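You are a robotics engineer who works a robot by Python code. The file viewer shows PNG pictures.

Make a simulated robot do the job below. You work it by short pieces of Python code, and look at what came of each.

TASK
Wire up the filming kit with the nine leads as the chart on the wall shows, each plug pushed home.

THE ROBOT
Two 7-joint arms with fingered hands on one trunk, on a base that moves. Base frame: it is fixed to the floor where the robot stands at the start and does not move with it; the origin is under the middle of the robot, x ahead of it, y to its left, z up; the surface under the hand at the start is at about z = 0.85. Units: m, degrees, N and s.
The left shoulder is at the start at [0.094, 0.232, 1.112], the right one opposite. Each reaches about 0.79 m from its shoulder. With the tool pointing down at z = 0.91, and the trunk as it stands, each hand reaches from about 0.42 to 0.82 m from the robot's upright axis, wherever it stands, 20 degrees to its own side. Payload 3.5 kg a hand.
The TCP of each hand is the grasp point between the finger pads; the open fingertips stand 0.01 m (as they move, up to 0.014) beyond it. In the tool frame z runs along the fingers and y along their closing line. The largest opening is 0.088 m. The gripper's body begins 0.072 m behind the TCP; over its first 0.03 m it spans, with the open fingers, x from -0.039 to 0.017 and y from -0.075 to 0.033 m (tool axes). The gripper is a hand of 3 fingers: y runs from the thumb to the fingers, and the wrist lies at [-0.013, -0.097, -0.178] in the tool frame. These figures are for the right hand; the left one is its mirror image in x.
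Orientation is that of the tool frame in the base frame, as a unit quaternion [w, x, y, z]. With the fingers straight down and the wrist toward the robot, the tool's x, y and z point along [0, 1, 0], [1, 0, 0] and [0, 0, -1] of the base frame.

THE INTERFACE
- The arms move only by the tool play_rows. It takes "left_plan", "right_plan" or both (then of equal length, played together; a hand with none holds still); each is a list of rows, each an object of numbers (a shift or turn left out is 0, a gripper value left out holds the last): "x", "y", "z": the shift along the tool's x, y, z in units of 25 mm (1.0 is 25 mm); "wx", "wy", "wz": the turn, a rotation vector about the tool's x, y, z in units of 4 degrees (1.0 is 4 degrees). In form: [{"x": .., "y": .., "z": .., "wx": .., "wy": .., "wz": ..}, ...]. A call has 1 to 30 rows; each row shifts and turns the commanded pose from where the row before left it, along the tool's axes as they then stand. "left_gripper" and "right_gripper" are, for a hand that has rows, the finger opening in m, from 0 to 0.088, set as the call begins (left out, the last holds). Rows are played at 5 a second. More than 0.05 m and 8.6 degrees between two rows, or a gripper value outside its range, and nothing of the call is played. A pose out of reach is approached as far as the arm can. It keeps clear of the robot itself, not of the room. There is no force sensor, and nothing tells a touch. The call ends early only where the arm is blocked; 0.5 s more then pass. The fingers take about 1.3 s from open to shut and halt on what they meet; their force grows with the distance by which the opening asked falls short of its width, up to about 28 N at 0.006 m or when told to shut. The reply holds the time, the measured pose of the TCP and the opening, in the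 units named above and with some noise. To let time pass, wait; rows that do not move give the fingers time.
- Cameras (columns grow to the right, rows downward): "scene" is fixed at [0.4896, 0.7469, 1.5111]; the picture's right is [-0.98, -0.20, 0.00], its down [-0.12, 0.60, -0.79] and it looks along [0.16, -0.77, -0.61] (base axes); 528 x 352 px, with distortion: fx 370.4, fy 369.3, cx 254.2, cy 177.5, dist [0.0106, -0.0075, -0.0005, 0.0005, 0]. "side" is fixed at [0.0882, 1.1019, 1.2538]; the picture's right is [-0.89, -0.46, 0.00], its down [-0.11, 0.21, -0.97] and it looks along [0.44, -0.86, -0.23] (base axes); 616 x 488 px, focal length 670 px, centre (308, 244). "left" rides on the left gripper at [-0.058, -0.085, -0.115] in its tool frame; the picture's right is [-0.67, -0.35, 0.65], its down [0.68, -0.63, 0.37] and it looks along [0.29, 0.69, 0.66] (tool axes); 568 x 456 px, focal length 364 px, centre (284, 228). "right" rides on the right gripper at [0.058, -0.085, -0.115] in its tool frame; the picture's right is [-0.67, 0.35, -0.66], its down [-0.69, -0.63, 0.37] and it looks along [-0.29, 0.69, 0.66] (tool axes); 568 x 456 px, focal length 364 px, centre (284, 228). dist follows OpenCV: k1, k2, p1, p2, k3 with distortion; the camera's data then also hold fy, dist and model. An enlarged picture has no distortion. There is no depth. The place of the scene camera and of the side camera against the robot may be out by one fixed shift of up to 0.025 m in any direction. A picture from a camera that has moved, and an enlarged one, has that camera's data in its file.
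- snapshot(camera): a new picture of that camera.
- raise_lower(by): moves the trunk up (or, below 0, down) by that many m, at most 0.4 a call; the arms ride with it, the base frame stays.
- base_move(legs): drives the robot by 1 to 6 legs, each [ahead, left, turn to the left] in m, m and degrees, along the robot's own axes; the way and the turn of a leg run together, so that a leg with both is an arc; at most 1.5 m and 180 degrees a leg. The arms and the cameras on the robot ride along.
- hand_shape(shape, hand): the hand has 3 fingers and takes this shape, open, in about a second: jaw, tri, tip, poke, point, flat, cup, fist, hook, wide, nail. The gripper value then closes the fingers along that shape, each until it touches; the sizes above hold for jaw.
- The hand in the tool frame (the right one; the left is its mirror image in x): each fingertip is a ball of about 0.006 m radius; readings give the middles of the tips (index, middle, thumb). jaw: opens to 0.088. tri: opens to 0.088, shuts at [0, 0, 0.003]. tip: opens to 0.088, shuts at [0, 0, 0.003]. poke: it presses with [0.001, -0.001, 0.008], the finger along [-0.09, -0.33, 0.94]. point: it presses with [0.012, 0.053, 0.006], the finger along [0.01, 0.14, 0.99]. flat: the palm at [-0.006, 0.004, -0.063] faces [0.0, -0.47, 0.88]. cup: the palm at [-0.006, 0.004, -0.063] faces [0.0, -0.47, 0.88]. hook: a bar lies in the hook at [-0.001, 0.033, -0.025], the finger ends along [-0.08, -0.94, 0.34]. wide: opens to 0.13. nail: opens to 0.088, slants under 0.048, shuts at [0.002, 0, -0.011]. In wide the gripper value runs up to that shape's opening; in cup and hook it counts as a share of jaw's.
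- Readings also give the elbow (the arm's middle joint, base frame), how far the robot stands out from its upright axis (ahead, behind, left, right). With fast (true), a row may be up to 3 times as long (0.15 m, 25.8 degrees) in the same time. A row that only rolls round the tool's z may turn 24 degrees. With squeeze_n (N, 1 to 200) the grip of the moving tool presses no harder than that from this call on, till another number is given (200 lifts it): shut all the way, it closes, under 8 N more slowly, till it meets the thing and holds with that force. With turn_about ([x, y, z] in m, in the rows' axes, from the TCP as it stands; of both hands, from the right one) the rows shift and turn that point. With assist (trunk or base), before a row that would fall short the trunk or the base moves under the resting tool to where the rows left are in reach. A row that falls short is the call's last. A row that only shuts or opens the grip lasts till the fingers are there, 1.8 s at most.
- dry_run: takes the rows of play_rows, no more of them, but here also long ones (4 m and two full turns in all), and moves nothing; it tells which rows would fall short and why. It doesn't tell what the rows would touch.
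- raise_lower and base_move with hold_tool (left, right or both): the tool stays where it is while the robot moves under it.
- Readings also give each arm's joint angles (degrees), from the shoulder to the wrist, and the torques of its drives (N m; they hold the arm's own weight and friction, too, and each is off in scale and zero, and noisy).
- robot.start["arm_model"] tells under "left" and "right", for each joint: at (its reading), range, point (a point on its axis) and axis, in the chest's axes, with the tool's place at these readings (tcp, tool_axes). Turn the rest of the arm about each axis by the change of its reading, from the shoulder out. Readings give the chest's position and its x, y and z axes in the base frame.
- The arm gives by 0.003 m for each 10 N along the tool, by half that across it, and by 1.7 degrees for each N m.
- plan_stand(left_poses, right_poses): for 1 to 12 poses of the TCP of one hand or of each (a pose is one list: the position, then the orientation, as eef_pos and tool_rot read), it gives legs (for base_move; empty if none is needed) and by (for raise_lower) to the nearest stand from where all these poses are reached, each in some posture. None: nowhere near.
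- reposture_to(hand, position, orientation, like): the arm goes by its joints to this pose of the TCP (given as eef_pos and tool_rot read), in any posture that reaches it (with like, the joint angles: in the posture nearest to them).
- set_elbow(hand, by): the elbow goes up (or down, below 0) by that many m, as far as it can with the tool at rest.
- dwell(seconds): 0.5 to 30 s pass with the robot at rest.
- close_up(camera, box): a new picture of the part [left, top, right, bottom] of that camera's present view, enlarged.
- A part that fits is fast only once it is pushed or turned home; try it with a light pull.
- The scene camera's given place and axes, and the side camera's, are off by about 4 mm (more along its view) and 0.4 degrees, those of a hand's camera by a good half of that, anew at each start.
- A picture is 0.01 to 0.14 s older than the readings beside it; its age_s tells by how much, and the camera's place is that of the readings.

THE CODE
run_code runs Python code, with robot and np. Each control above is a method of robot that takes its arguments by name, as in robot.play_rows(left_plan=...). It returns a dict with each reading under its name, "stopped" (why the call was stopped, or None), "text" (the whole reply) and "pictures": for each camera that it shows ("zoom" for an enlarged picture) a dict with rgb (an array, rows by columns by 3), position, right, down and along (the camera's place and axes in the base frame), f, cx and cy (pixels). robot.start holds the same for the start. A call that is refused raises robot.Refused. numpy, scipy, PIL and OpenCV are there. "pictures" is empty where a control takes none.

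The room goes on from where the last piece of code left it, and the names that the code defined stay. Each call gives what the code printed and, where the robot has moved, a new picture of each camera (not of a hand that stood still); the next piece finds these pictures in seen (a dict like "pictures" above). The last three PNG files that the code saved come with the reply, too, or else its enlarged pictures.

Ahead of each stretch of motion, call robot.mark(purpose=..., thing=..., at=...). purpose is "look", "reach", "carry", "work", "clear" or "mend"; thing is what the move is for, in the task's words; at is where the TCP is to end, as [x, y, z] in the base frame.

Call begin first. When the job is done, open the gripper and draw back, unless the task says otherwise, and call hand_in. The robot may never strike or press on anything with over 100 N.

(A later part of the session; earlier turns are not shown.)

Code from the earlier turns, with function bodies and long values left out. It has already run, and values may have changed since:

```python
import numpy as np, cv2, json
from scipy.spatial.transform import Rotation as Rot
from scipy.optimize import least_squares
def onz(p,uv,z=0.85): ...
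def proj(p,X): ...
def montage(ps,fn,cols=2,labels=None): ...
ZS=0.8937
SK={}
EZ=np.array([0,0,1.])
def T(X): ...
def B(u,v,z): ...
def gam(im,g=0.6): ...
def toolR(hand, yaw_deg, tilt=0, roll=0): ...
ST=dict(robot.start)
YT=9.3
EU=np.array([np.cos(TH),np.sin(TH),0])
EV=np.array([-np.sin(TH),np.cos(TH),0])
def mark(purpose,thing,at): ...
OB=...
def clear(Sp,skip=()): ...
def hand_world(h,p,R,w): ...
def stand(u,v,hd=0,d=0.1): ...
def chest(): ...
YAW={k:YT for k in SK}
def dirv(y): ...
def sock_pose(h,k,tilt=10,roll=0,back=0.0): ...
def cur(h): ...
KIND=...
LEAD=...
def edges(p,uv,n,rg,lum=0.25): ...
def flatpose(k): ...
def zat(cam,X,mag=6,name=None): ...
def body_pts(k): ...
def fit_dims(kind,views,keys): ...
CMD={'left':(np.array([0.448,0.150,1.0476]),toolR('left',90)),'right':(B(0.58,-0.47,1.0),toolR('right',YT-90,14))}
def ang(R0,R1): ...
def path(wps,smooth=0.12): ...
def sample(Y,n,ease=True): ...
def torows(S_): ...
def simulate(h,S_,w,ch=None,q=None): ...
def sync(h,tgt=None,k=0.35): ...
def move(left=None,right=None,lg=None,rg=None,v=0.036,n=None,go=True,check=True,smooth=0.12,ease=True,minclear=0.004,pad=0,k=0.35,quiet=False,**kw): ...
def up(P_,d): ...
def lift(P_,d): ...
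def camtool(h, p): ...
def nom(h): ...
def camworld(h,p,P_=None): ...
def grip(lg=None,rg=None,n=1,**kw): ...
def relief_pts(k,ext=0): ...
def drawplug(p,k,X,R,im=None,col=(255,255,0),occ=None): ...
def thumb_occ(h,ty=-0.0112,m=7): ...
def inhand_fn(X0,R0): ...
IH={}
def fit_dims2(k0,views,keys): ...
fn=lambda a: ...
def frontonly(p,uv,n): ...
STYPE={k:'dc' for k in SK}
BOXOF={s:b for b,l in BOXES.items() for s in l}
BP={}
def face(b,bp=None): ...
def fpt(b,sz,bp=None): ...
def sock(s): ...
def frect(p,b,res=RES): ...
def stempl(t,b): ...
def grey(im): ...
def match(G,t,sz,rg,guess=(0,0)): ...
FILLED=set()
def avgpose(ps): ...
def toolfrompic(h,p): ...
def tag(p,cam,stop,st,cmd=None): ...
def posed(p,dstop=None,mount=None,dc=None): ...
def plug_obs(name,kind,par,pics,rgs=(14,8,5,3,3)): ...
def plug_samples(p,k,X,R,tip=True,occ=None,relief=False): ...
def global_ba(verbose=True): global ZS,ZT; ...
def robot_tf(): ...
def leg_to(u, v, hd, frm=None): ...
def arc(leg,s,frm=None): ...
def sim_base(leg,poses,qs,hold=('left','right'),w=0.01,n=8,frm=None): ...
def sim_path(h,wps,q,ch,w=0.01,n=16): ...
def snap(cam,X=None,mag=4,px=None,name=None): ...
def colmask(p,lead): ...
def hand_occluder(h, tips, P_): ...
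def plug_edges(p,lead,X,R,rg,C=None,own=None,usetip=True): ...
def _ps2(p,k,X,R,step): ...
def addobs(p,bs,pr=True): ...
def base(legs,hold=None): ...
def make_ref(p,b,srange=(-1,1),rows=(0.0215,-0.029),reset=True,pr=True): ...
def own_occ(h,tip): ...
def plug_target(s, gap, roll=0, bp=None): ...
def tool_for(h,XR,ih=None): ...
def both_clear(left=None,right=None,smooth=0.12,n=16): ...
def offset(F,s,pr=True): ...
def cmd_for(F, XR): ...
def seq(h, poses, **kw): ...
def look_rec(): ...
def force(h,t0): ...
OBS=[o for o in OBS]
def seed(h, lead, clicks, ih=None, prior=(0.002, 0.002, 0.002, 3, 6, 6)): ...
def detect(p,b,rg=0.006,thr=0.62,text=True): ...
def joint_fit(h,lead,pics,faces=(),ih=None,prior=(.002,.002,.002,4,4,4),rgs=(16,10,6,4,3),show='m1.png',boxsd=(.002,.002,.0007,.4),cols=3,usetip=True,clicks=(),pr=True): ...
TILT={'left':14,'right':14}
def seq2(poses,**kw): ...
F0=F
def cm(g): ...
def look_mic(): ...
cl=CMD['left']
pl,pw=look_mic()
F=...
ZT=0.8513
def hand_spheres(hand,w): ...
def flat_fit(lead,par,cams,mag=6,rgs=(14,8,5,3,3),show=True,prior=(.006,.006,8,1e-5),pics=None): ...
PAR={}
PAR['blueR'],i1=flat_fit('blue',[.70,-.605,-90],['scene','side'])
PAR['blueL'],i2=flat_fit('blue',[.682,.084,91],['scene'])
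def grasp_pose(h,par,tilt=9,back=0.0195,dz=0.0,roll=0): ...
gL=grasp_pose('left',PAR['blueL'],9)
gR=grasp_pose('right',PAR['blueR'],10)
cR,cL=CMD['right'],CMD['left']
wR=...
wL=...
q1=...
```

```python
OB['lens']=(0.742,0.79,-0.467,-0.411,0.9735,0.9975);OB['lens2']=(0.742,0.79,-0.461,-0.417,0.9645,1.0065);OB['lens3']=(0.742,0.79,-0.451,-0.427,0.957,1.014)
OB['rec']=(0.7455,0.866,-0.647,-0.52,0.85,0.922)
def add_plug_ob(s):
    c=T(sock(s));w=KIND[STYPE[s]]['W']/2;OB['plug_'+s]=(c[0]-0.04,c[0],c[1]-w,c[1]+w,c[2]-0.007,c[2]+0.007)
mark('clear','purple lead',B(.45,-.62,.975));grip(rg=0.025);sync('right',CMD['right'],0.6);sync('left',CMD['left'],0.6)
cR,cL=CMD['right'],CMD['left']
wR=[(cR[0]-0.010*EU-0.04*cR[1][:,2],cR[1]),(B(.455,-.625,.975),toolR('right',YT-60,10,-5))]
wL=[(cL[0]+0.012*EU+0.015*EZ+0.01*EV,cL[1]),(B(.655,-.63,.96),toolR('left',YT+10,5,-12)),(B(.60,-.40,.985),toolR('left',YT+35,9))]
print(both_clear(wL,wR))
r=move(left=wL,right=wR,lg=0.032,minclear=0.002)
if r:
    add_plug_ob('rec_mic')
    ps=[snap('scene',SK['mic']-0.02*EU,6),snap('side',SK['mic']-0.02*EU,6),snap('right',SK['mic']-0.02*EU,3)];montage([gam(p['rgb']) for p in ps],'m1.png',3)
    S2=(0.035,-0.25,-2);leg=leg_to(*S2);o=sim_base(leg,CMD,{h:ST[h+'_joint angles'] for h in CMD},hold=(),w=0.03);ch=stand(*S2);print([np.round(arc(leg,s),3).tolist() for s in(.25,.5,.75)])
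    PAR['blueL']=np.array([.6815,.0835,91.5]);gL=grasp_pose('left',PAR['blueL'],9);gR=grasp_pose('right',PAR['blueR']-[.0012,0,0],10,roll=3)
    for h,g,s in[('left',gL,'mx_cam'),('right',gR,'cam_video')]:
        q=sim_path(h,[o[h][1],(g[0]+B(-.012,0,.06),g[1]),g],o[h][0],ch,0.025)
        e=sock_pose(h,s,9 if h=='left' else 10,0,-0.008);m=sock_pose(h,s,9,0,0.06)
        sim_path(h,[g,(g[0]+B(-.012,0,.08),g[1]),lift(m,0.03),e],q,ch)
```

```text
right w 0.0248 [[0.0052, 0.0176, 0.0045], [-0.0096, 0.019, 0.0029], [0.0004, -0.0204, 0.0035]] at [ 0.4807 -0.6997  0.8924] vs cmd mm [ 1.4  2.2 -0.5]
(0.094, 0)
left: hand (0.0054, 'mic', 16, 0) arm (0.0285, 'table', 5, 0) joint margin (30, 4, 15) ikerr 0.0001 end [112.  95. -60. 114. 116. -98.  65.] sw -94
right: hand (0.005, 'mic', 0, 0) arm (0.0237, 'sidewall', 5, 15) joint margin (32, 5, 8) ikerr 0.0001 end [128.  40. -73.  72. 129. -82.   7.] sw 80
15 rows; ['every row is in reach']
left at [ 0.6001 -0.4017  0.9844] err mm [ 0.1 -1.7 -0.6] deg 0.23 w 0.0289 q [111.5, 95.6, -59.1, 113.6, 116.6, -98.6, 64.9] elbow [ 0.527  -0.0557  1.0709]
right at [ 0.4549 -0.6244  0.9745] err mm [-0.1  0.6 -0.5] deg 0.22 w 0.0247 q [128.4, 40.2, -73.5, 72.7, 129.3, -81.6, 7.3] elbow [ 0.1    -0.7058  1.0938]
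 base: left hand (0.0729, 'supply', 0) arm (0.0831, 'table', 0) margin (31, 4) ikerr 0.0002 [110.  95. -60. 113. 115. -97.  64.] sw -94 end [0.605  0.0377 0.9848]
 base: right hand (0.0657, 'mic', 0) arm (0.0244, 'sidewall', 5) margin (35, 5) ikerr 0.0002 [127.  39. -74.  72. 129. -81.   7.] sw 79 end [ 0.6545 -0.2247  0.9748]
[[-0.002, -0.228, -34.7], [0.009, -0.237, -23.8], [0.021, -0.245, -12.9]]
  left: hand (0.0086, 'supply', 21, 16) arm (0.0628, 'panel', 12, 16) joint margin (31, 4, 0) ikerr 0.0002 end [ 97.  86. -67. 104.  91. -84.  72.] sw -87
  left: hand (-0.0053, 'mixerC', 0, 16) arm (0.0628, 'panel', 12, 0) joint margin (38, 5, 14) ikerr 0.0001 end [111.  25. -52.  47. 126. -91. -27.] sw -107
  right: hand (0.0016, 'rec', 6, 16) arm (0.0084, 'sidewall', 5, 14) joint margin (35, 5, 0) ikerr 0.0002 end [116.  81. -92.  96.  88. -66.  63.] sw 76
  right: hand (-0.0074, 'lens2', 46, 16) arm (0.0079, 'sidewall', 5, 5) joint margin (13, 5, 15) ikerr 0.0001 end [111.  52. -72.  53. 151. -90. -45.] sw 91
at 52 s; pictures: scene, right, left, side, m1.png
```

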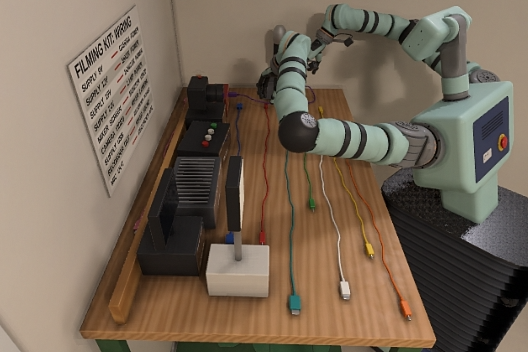

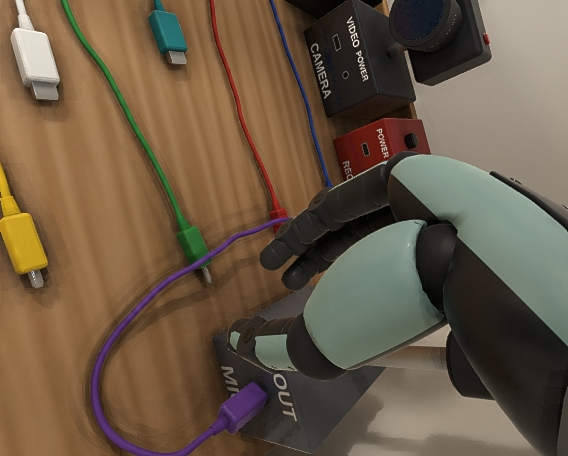

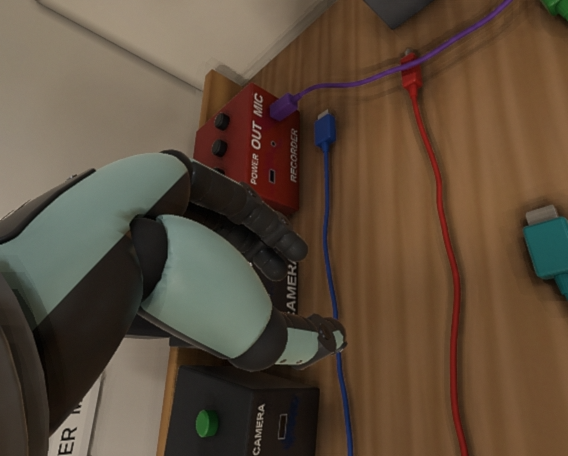

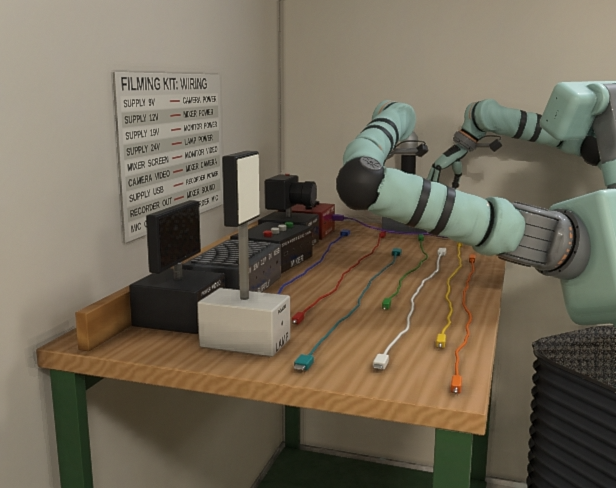

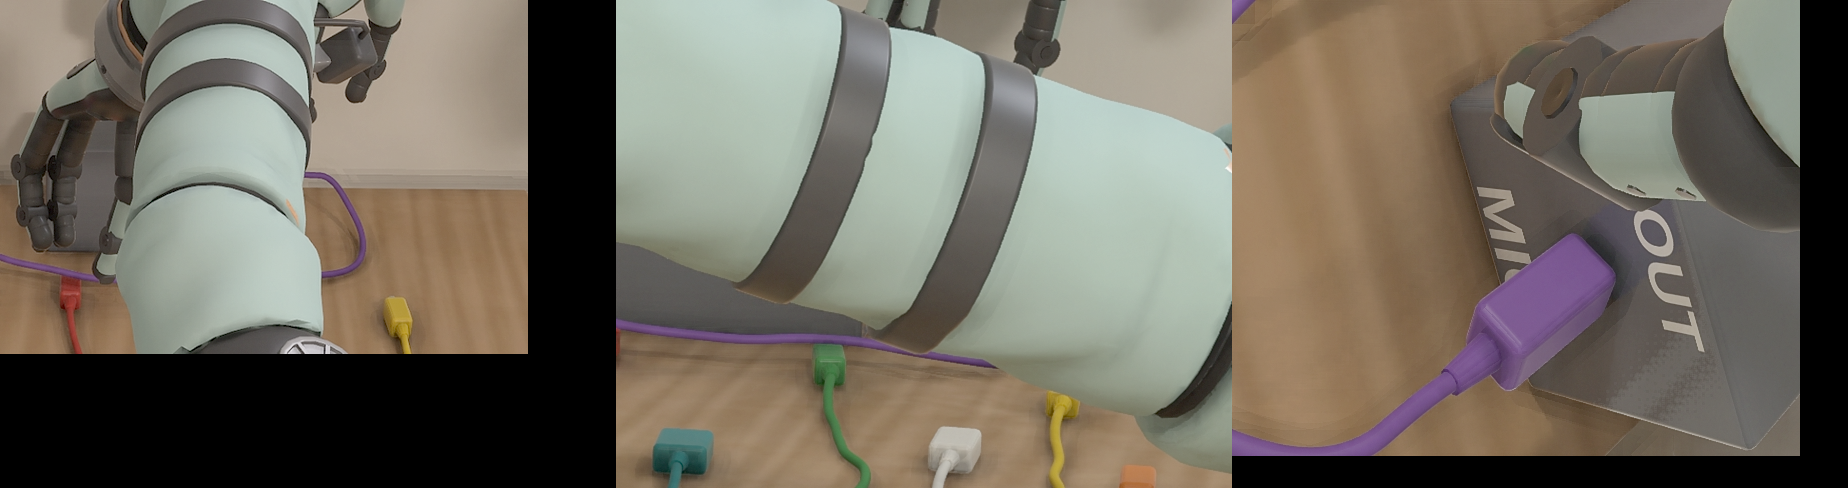

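```python
def seated(s,lead,pics,fpics,roll=0,show=None):
    # fit a plug that sits in socket s: gap along the axis, roll, small sideways play
    b=BOXOF[s];k=KIND[LEAD[lead]];cams=sorted({p['cam'] for p in pics+fpics});FD=[(p,detect(posed(p),b)) for p in fpics];FD=[(p,np.array([o[0] for o in d]),np.array([o[1] for o in d])) for p,d in FD if d]
    pri=np.r_[.004,.0003,.0003,15 if 'td' in k else 1.5,.8,.8,.002,.002,.0003,.6,np.tile(np.r_[[.001]*3,[np.radians(.12)]*3],len(cams))]
    def un(z):
        x=z*pri;bp=BP[b]+x[6:10];X,R=plug_target(s,x[0],0,bp);return X+R@np.r_[0,x[1],x[2]],R@Rot.from_euler('xyz',[roll+x[3],x[4],x[5]],degrees=True).as_matrix(),bp,{c:x[10+6*i:16+6*i] for i,c in enumerate(cams)}
    z=np.zeros(len(pri));D=[]
    def f(z):
        X,R,bp,ds=un(z);r=[np.zeros(0)]+[np.sum((np.atleast_2d(proj(posed(p,ds[p['cam']]),d[0]@R.T+X))-d[1])*d[2],1)/1.2 for p,d in D if len(d[0])];r=np.concatenate(r);c=max(1,rg/5)
        return np.concatenate([np.sign(r)*c*np.sqrt(np.log1p((r/c)**2))]+[(np.atleast_2d(proj(posed(p,ds[p['cam']]),fpt(b,sz,bp)))-uv).ravel()/0.8 for p,sz,uv in FD]+[z])
    rg=5;z=least_squares(f,z).x
    for rg in(16,10,6,4,3):
        X,R,bp,ds=un(z);D=[]
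        for p in pics:
            q=posed(p,ds[p['cam']]);e=plug_edges(q,lead,X,R,rg if p['cam'] in CMD else max(2.5,rg*.5),None,own_occ(p['cam'],ST[p['cam']+'_fingertips'][2]) if p['cam'] in CMD else None,False);m=e[0][:,0]<-0.003;D.append((p,[a[m] for a in e[:3]]))
        so=least_squares(f,z);z=so.x
    X,R,bp,ds=un(z);sd=np.sqrt(np.linalg.inv(so.jac.T@so.jac)[0,0])*pri[0]
    print(f'{s}/{lead}: gap {z[0]*pri[0]*1000:.2f} +- {sd*1000:.2f} mm, roll {roll+z[3]*pri[3]:.0f}, pts',[len(d[0]) for p,d in D],'face',[len(a[1]) for a in FD],'box',bp.round(4))
    return [drawplug(posed(p,ds[p['cam']]),k,X,R) for p in pics],bp
i1,bp=seated('mic','purple',[ps[2]],[ps[2]],-50)
p=snap('left',SK['rec_mic']+0.015*EV-0.01*EU,4);i2,bp=seated('rec_mic','purple',[p],[p],-5);BP['rec'][[0,1,3]]=bp[[0,1,3]]
ims=i1+i2
for nm,lead,par,c in[('blueR','blue',PAR['blueR'],'left'),('whiteR','white',[.437,-.485,-90],'right'),('yelR','yellow',[.387,-.61,-92],'right'),('greenR','green',[.503,-.642,-90],'right')]:
    PAR[nm],im=flat_fit(lead,par,[c],rgs=(30,20,14,8,5,3,3));ims+=im
montage(ims,'m1.png',3)
OBS=[o for o in OBS if not(o[1]=='mic' and o[0] is pw)]
addobs(snap('right',SK['cam_power']+0.02*EV,3.5),['cam']);addobs(snap('left',SK['mx_cam'],3.5),['mx'])
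S2=(0.035,-0.24,-3.5);mark('reach','blue lead',gL[0]);r=base([leg_to(*S2)])
```

```text
mic/purple: gap 1.39 +- 0.37 mm, roll -51, pts [43] face [3] box [ 0.503  -0.7048  0.8904  0.1612]
rec_mic/purple: gap -0.61 +- 0.36 mm, roll -6, pts [30] face [15] box [ 0.745  -0.5836  0.8904  0.9934]
blue [  0.7044  -0.6097 -87.855 ] [61]
white [  0.4376  -0.4857 -90.3113] [63]
yellow [  0.387  -0.61  -92.   ] [0]
green [  0.5044  -0.6433 -91.4389] [2]
right cam [('cam_video', 0.97, [-0.4, 1.1]), ('cam_power', 0.96, [-0.4, 1.0])] 13 text
left mx [('mx_cam', 0.96, [-0.9, 0.6])] 2 text
STOPPED: stopped in leg 1: the robot was blocked (the scanner: something stands in the base's way); the commanded pose is now the measured one
stand [ -0.0086  -0.2165 -41.3   ] stands out [0.645, 0.252, 0.566, 0.328]
at 55 s; pictures: scene, right, left, side, m1.png
```

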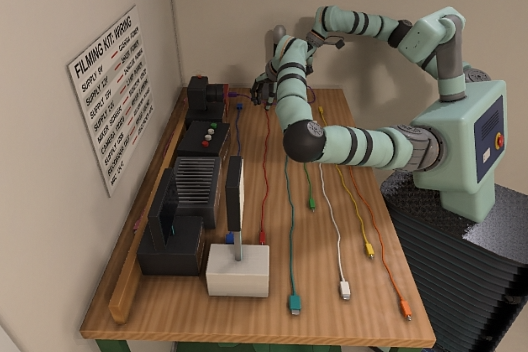

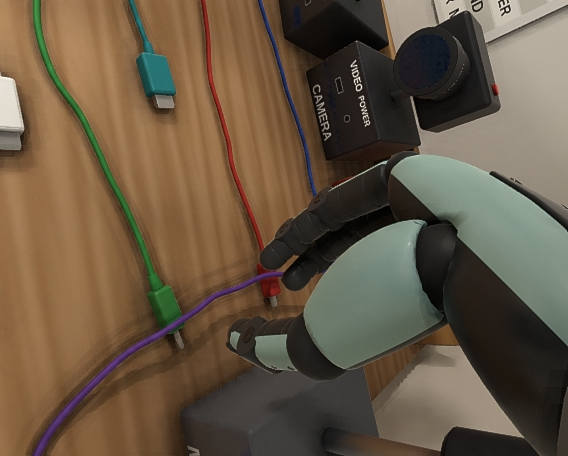

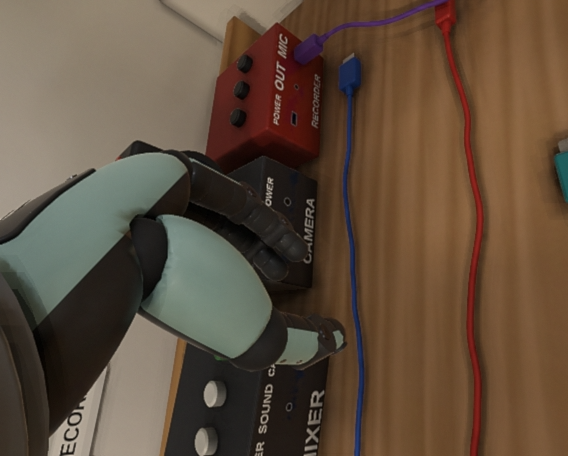

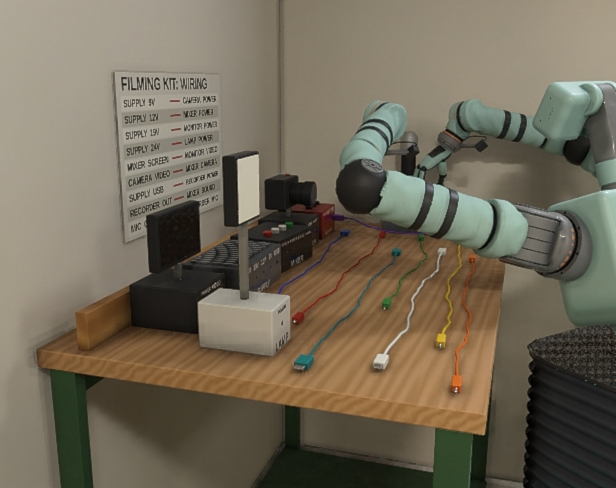

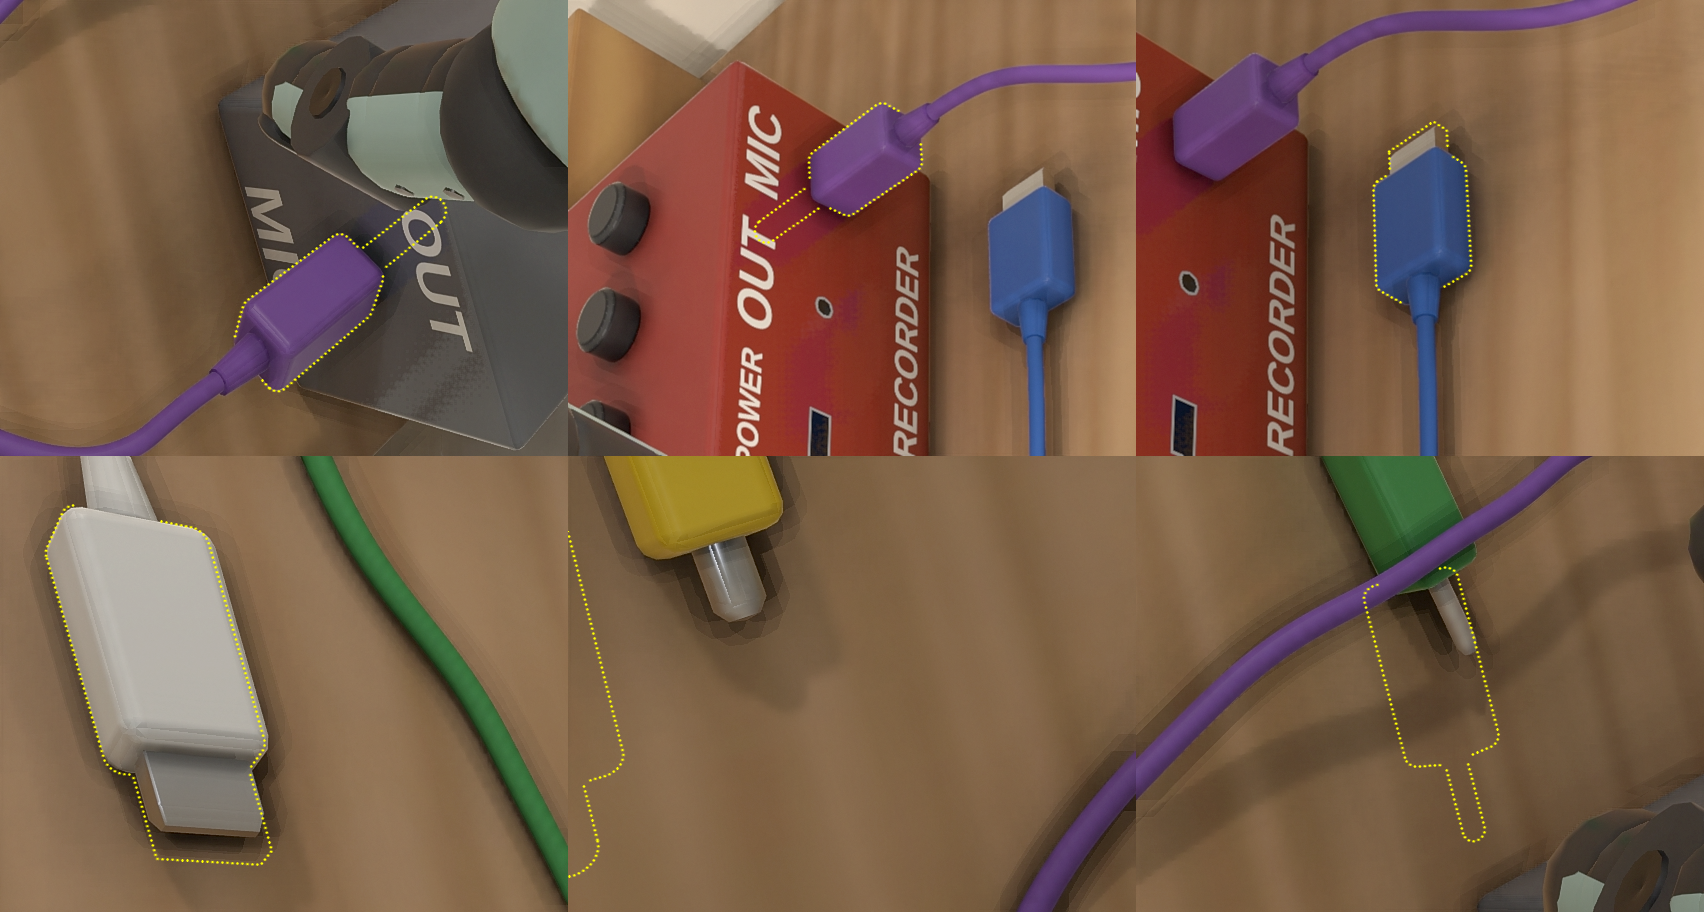

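```python
KIND['usb']['tl']=0.0095
def guess(lead,p,near=None,z=None):
    # rough place of a plug body from its colour: the thickest blob of that colour
    q=posed(p);M=(colmask(q,lead)>0.5).astype(np.uint8);Dm=cv2.distanceTransform(M,cv2.DIST_L2,3)
    if near is not None:
        c=proj(q,near);yy,xx=np.mgrid[:M.shape[0],:M.shape[1]];rad=0.045*q['f']/((near-q['position'])@q['along']);Dm=Dm*(np.hypot(xx-c[0],yy-c[1])<rad)
    j,i=np.unravel_index(Dm.argmax(),Dm.shape);m=(Dm>0.62*Dm.max()).astype(np.uint8);lab=cv2.connectedComponents(m)[1];ys,xs=np.nonzero(lab==lab[j,i])
    return T(onz(q,(xs.mean(),ys.mean()),z or ZT+0.006))
p=snap('right',px=(170,315),mag=3);g=guess('green',p);print(g);PAR['greenR'],im=flat_fit('green',[g[0],g[1]-0.015,-85],['right'],rgs=(30,20,14,8,5,3,3));montage(im,'m1.png',1)
mid=(-0.018,-0.23,-20);S2=(0.028,-0.24,-3)
legs=[leg_to(*mid),leg_to(*S2,frm=mid)];print([np.round(arc(legs[0],s),3) for s in(.25,.5,.75)],[np.round(arc(legs[1],s,mid),3) for s in(.25,.5,.75)])
r=base(legs)
```

```text
[ 0.5053 -0.5976  0.8573]
green [  0.5072  -0.6094 -78.9951] [38]
[array([ -0.011,  -0.219, -35.975]), array([ -0.014,  -0.223, -30.65 ]), array([ -0.016,  -0.226, -25.325])] [array([ -0.007,  -0.234, -15.75 ]), array([  0.005,  -0.237, -11.5  ]), array([ 0.016, -0.239, -7.25 ])]
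stand [ 0.0304 -0.2416 -2.4   ] stands out [0.646, 0.264, 0.567, 0.327]
at 58 s; pictures: scene, right, left, side, m1.png
```

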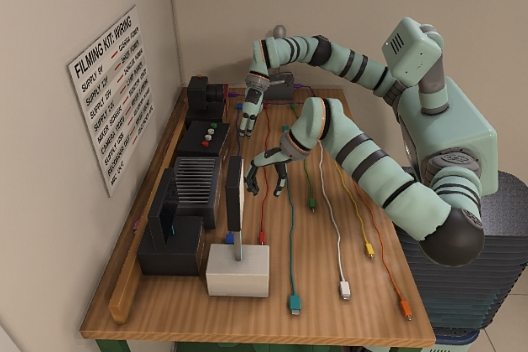

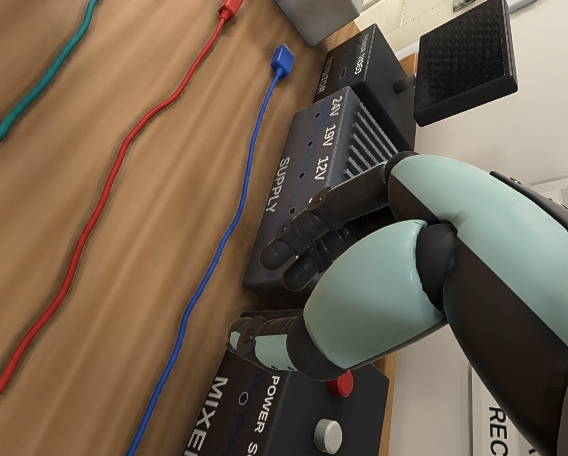

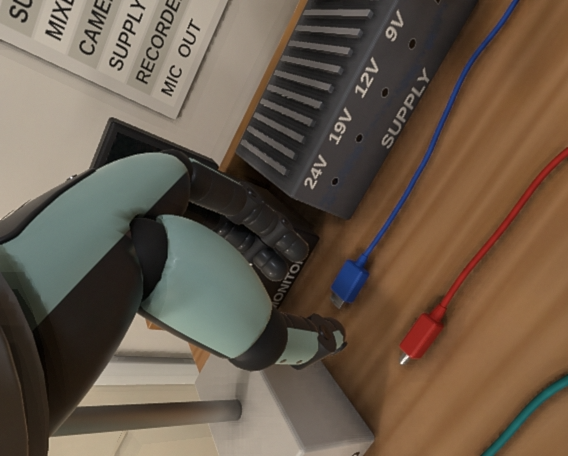

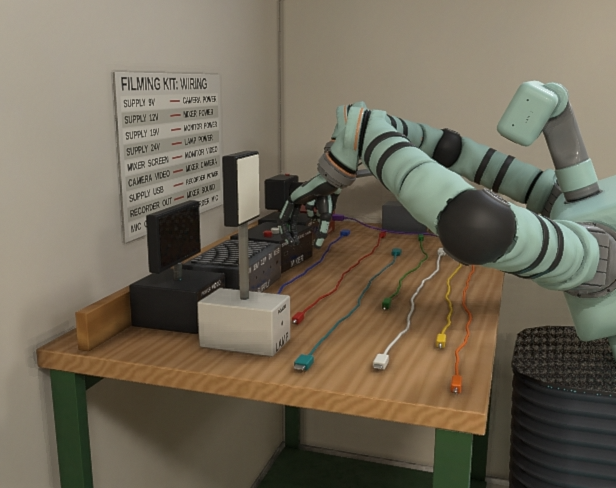

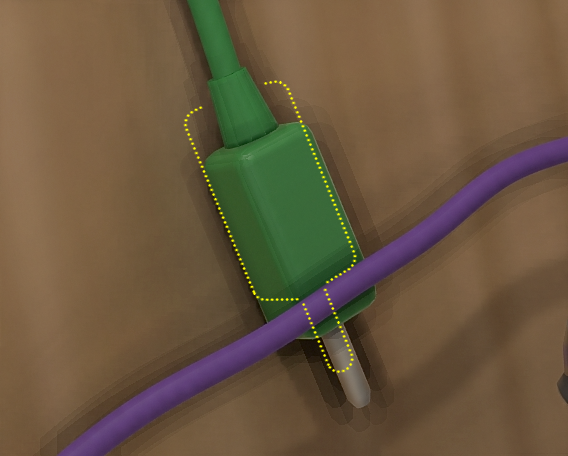

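```python
addobs(snap('right',SK['su_19'],3.5),['su']);addobs(snap('right',SK['mx_power'],3.5),['mx']);addobs(snap('right',SK['mon_video'],6),['mon']);addobs(snap('left',SK['su_12'],2.5),['su'])
sv={b:BP[b].copy() for b in('rec','mic')};zt=ZT;old={b:BP[b].copy() for b in BP};global_ba()
for b in sv: BP[b]=sv[b];BP[b][2]=ZS
BP['mic'][0]=0.5025
print('ZT',ZT)
for s in SK: SK[s]=sock(s);YAW[s]=BP[BOXOF[s]][3]+YT
p=snap('scene',SK['mic']-0.02*EU,6);pm=cv2.resize(gam(p['rgb'])[80:280,150:400],None,fx=3,fy=3)
PAR['blueL'],i1=flat_fit('blue',[.6815,.0835,91.5],['left','right']);PAR['redL'],i2=flat_fit('red',[.609,.076,90],['left'])
montage([pm]+i1+i2,'m1.png',2)
gL=grasp_pose('left',PAR['blueL'],9);gR=grasp_pose('right',PAR['blueR']-[.0012,0,0],10,roll=3)
hL=(gL[0]+B(-.010,-.003,.055),gL[1]);hR=(gR[0]+B(-.012,.010,.06),gR[1])
r=move(left=[hL],right=[(B(.665,-.45,.955),toolR('right',YT-70,10)),hR],lg=0.030,rg=0.025)
if r:
    PAR['blueL'],i1=flat_fit('blue',PAR['blueL'],['left']);PAR['blueR'],i2=flat_fit('blue',PAR['blueR'],['right']);montage(i1+i2,'m2.png')
```

```text
right su [('su_24', 0.96, [-1.1, 0.8]), ('su_19', 0.96, [-1.1, 0.8]), ('su_12', 0.96, [-1.1, 0.8])] 14 text
right mx [('mx_power', 0.94, [-0.5, 0.6])] 5 text
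right mon [('mon_power', 0.93, [-1.4, 1.1]), ('mon_video', 0.95, [-1.4, 1.0])] 12 text
left su [('su_19', 0.96, [-0.4, 0.1]), ('su_12', 0.97, [-0.5, 0.1]), ('su_9', 0.97, [-0.5, 0.1])] 16 text
cost 35.0 n 472 ZS,ZT [0.8909 0.8511] [0.0011 0.0011]
left mount mm [ 0.05 -1.88 -0.72] +- [0.66 0.68 1.14] [ 0.07  0.23 -0.18]
right mount mm [-0.81  0.83  2.5 ] +- [0.63 0.49 1.09] [ 0.1  -0.05 -0.04]
scene [ -1.1  -3.1 -17.3] [ 0.04 -0.25 -0.24]
side [ -1.5  -7.  -12.8] [0.07 0.18 0.24]
cam [ 0.7435 -0.4378  0.8909  0.3994]
lamp [ 0.5931  0.1796  0.8909 -0.    ]
mic [ 0.5016 -0.7047  0.8909 -0.    ]
mon [0.7396 0.1169 0.8909 0.389 ]
mx [ 0.7241 -0.2698  0.8909 -6.4965]
rec [ 0.7445 -0.5818  0.8909  0.454 ]
su [ 0.7222 -0.0685  0.8909  1.2522]
{('left', 0): [0.3, -0.4, -0.8], ('left', 1): [0.1, -0.2, 0.2], ('left', 3): [0.1, 0.2, 0.2], ('left', 4): [-0.2, -0.4, 0.5], ('left', 10): [0.1, 0.2, 0.0], ('left', 24): [-0.2, 0.7, -0.0], ('left', 26): [-0.0, 0.1, -0.1], ('right', 0): [0.1, -0.2, 0.1], ('right', 1): [-0.0, 0.7, 0.6], ('right', 2): [0.0, -0.1, -0.3], ('right', 3): [-0.0, -0.4, 0.2], ('right', 4): [-0.2, -1.5, 0.0], ('right', 10): [0.2, 0.1, -0.4], ('right', 18): [0.1, 0.2, 0.1], ('right', 24): [-0.0, 0.1, -0.4], ('right', 26): [-0.7, 0.1, -0.1]}
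ZT 0.8510766076454436
blue [ 0.6808  0.0863 91.8159] [82, 22]
red [ 0.6074  0.0786 89.8382] [59]
left: hand (0.0199, 'supply', 17, 15) arm (0.0698, 'panel', 12, 15) joint margin (31, 4, 0) ikerr 0.0001 end [105.  86. -65. 103. 100. -94.  74.] sw -90
right: hand (0.0221, 'rec', 14, 15) arm (0.0214, 'sidewall', 5, 15) joint margin (35, 5, 0) ikerr 0.0001 end [124.  82. -92.  95.  98. -73.  58.] sw 79
15 rows; ['every row is in reach']
left at [0.6716 0.0636 0.9172] err mm [0.1 0.3 1.6] deg 0.39 w 0.0281 q [104.1, 86.7, -64.0, 103.6, 100.5, -94.3, 73.3] elbow [0.3517 0.2274 1.0469]
right at [ 0.69   -0.5781  0.9203] err mm [-0.2  1.5 -0.4] deg 0.41 w 0.0247 q [123.6, 82.7, -90.7, 95.7, 97.8, -74.0, 59.3] elbow [ 0.3264 -0.7104  1.0829]
blue [ 0.6811  0.0865 91.8189] [84]
blue [  0.7039  -0.6088 -88.1543] [112]
at 62 s; pictures: scene, right, left, side, m1.png, m2.png
```

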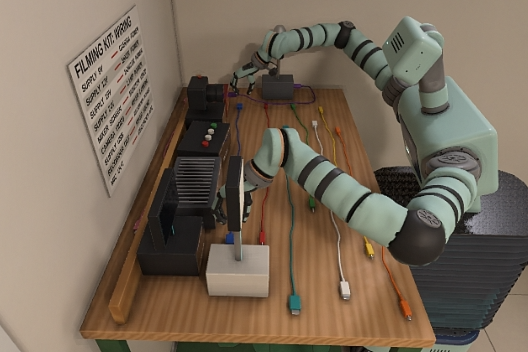

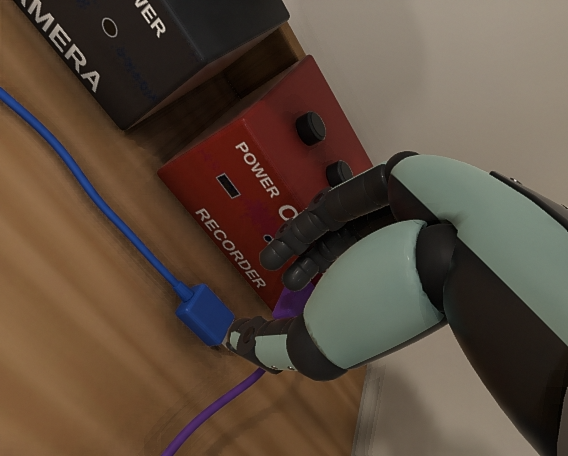

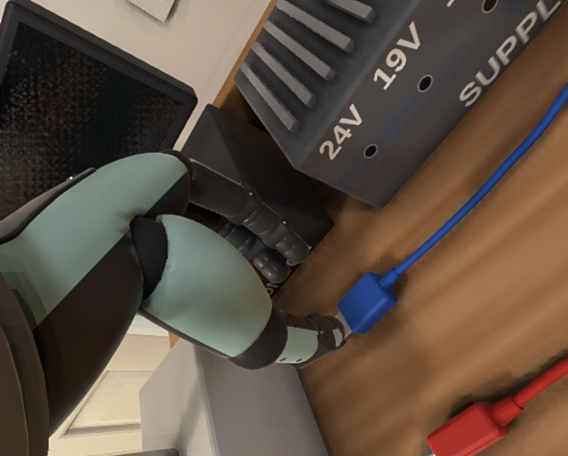

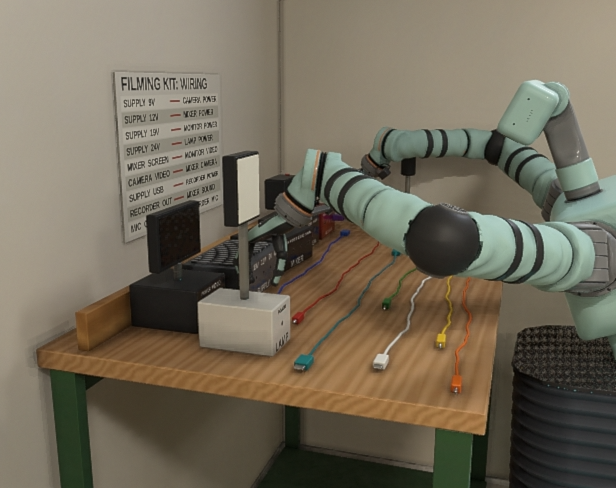

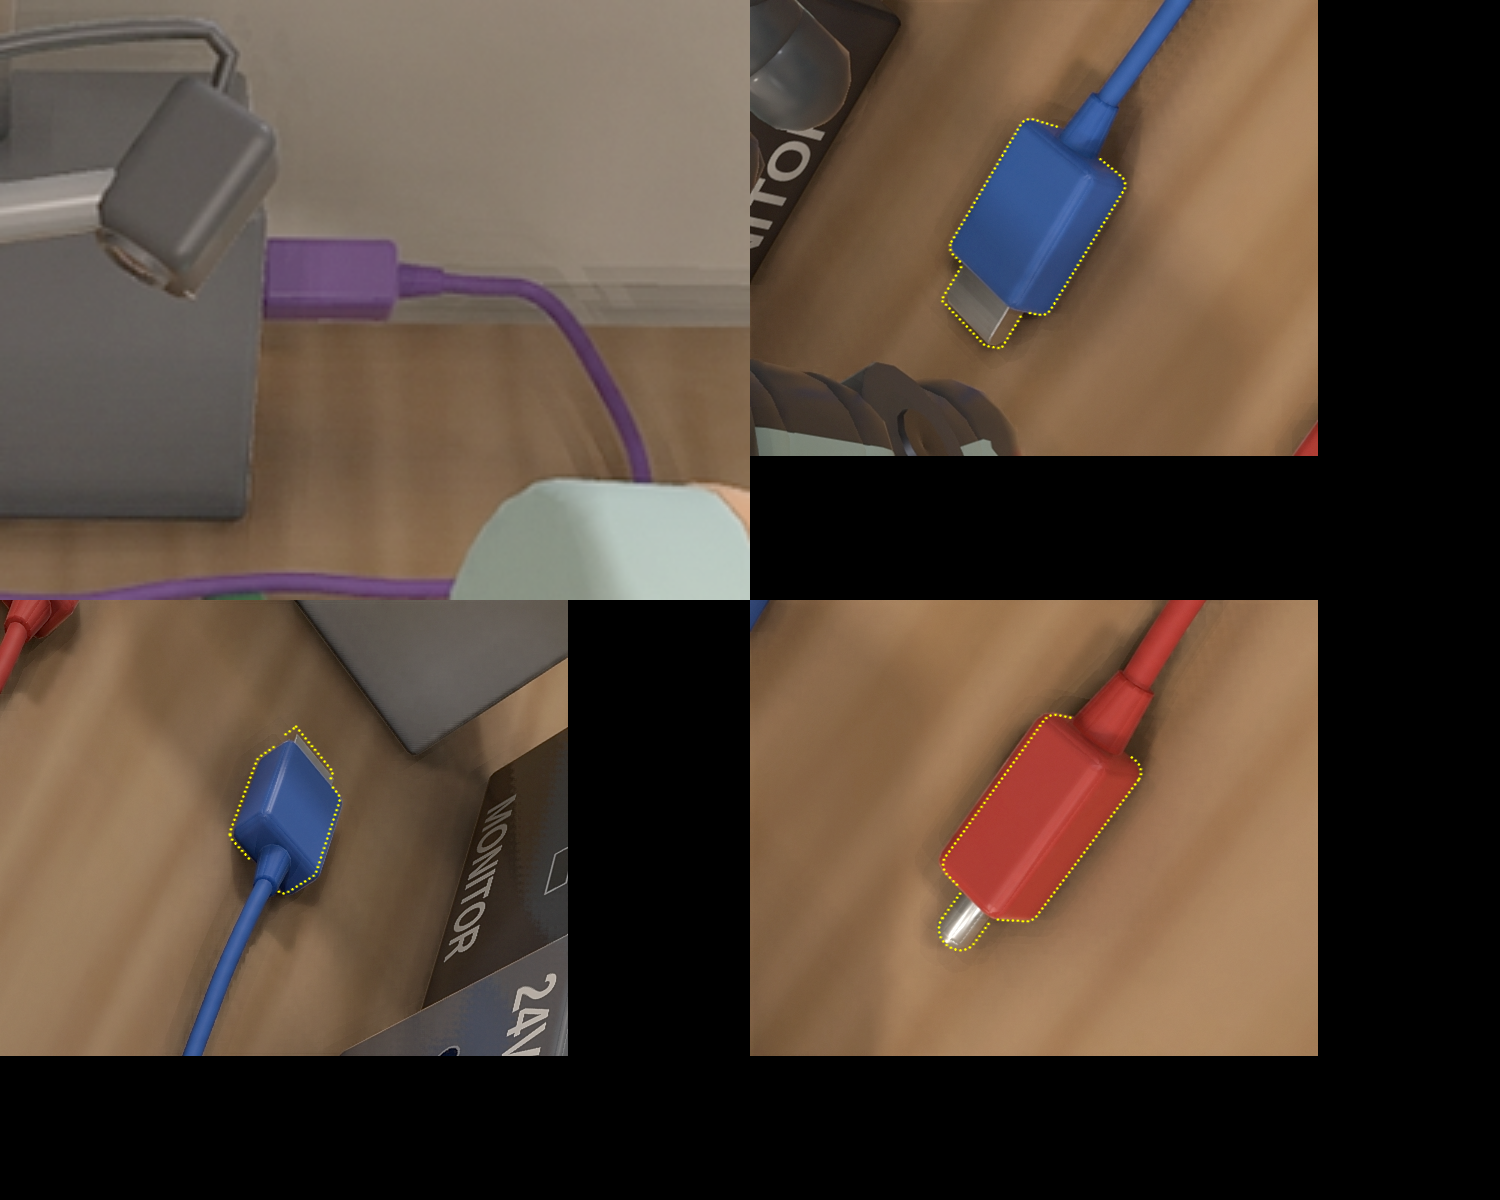

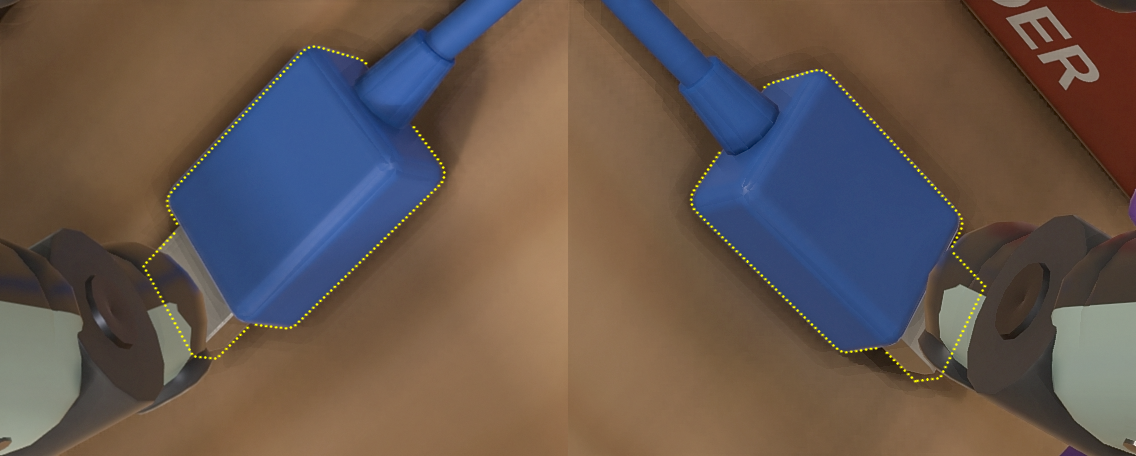

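```python
ZT=0.8511
gL=grasp_pose('left',PAR['blueL'],9,back=0.0205);gR=grasp_pose('right',PAR['blueR']-[.0012,0,0],10,back=0.0205,roll=3,dz=0.0007)
r=move(left=[(gL[0]+B(-.001,0,.02),gL[1]),gL],right=[(gR[0]+B(-.002,0,.022),gR[1]),gR],n=7,minclear=-0.001,smooth=0.06)
def start_hold(h,lead,par,tilt):
    k=KIND[LEAD[lead]];X,R=flatpose(k)(list(par)+[0]);x,Rt=avgpose([CMD[h],cur(h)]);IH[h]=(Rt.T@(X-x),Rt.T@R);TILT[h]=tilt;HOLD[h]=lead
HOLD={}
def ownpic(h): return snap(h,px=(305,305) if h=='left' else (263,305),mag=3.6)
if r:
    r=grip(0,0,n=2);start_hold('left','blue',PAR['blueL'],9);start_hold('right','blue',PAR['blueR'],10)
    G0={h:ownpic(h) for h in CMD};montage([gam(G0[h]['rgb']) for h in('left','right')],'m1.png')
```

```text
left: hand (0.0102, 'supply', 22, 7) arm (0.0614, 'panel', 12, 7) joint margin (41, 4, 0) ikerr 0.0001 end [ 97.  84. -66. 103.  91. -86.  73.] sw -88
right: hand (0.0015, 'rec', 6, 7) arm (0.0196, 'sidewall', 5, 5) joint margin (47, 1, 0) ikerr 0.0002 end [117.  81. -93.  94.  90. -65.  59.] sw 76
7 rows; ['every row is in reach']
left at [0.68   0.066  0.8608] err mm [-1.8  0.4  0.2] deg 0.22 w 0.0281 q [97.3, 85.3, -65.3, 104.1, 92.0, -86.9, 73.8] elbow [0.3558 0.2293 1.0294]
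right at [ 0.7002 -0.588   0.8614] err mm [-1.6 -0.2 -0. ] deg 0.48 w 0.0245 q [116.2, 81.5, -91.5, 95.6, 89.1, -66.1, 60.1] elbow [ 0.3393 -0.7122  1.058 ]
left w 0.0139 [[-0.0031, 0.0149, 0.0027], [0.0078, 0.0152, 0.0029], [0.0003, -0.0131, 0.0017]] at [0.6803 0.0661 0.8606] vs cmd mm [-0.8  0.4 -0.1]
right w 0.0128 [[0.0074, 0.0111, 0.0032], [-0.009, 0.0134, 0.0033], [-0.0013, -0.0149, 0.0022]] at [ 0.6999 -0.5879  0.8611] vs cmd mm [-1.4 -0.1 -0.3]
at 66 s; pictures: scene, right, left, side, m1.png
```

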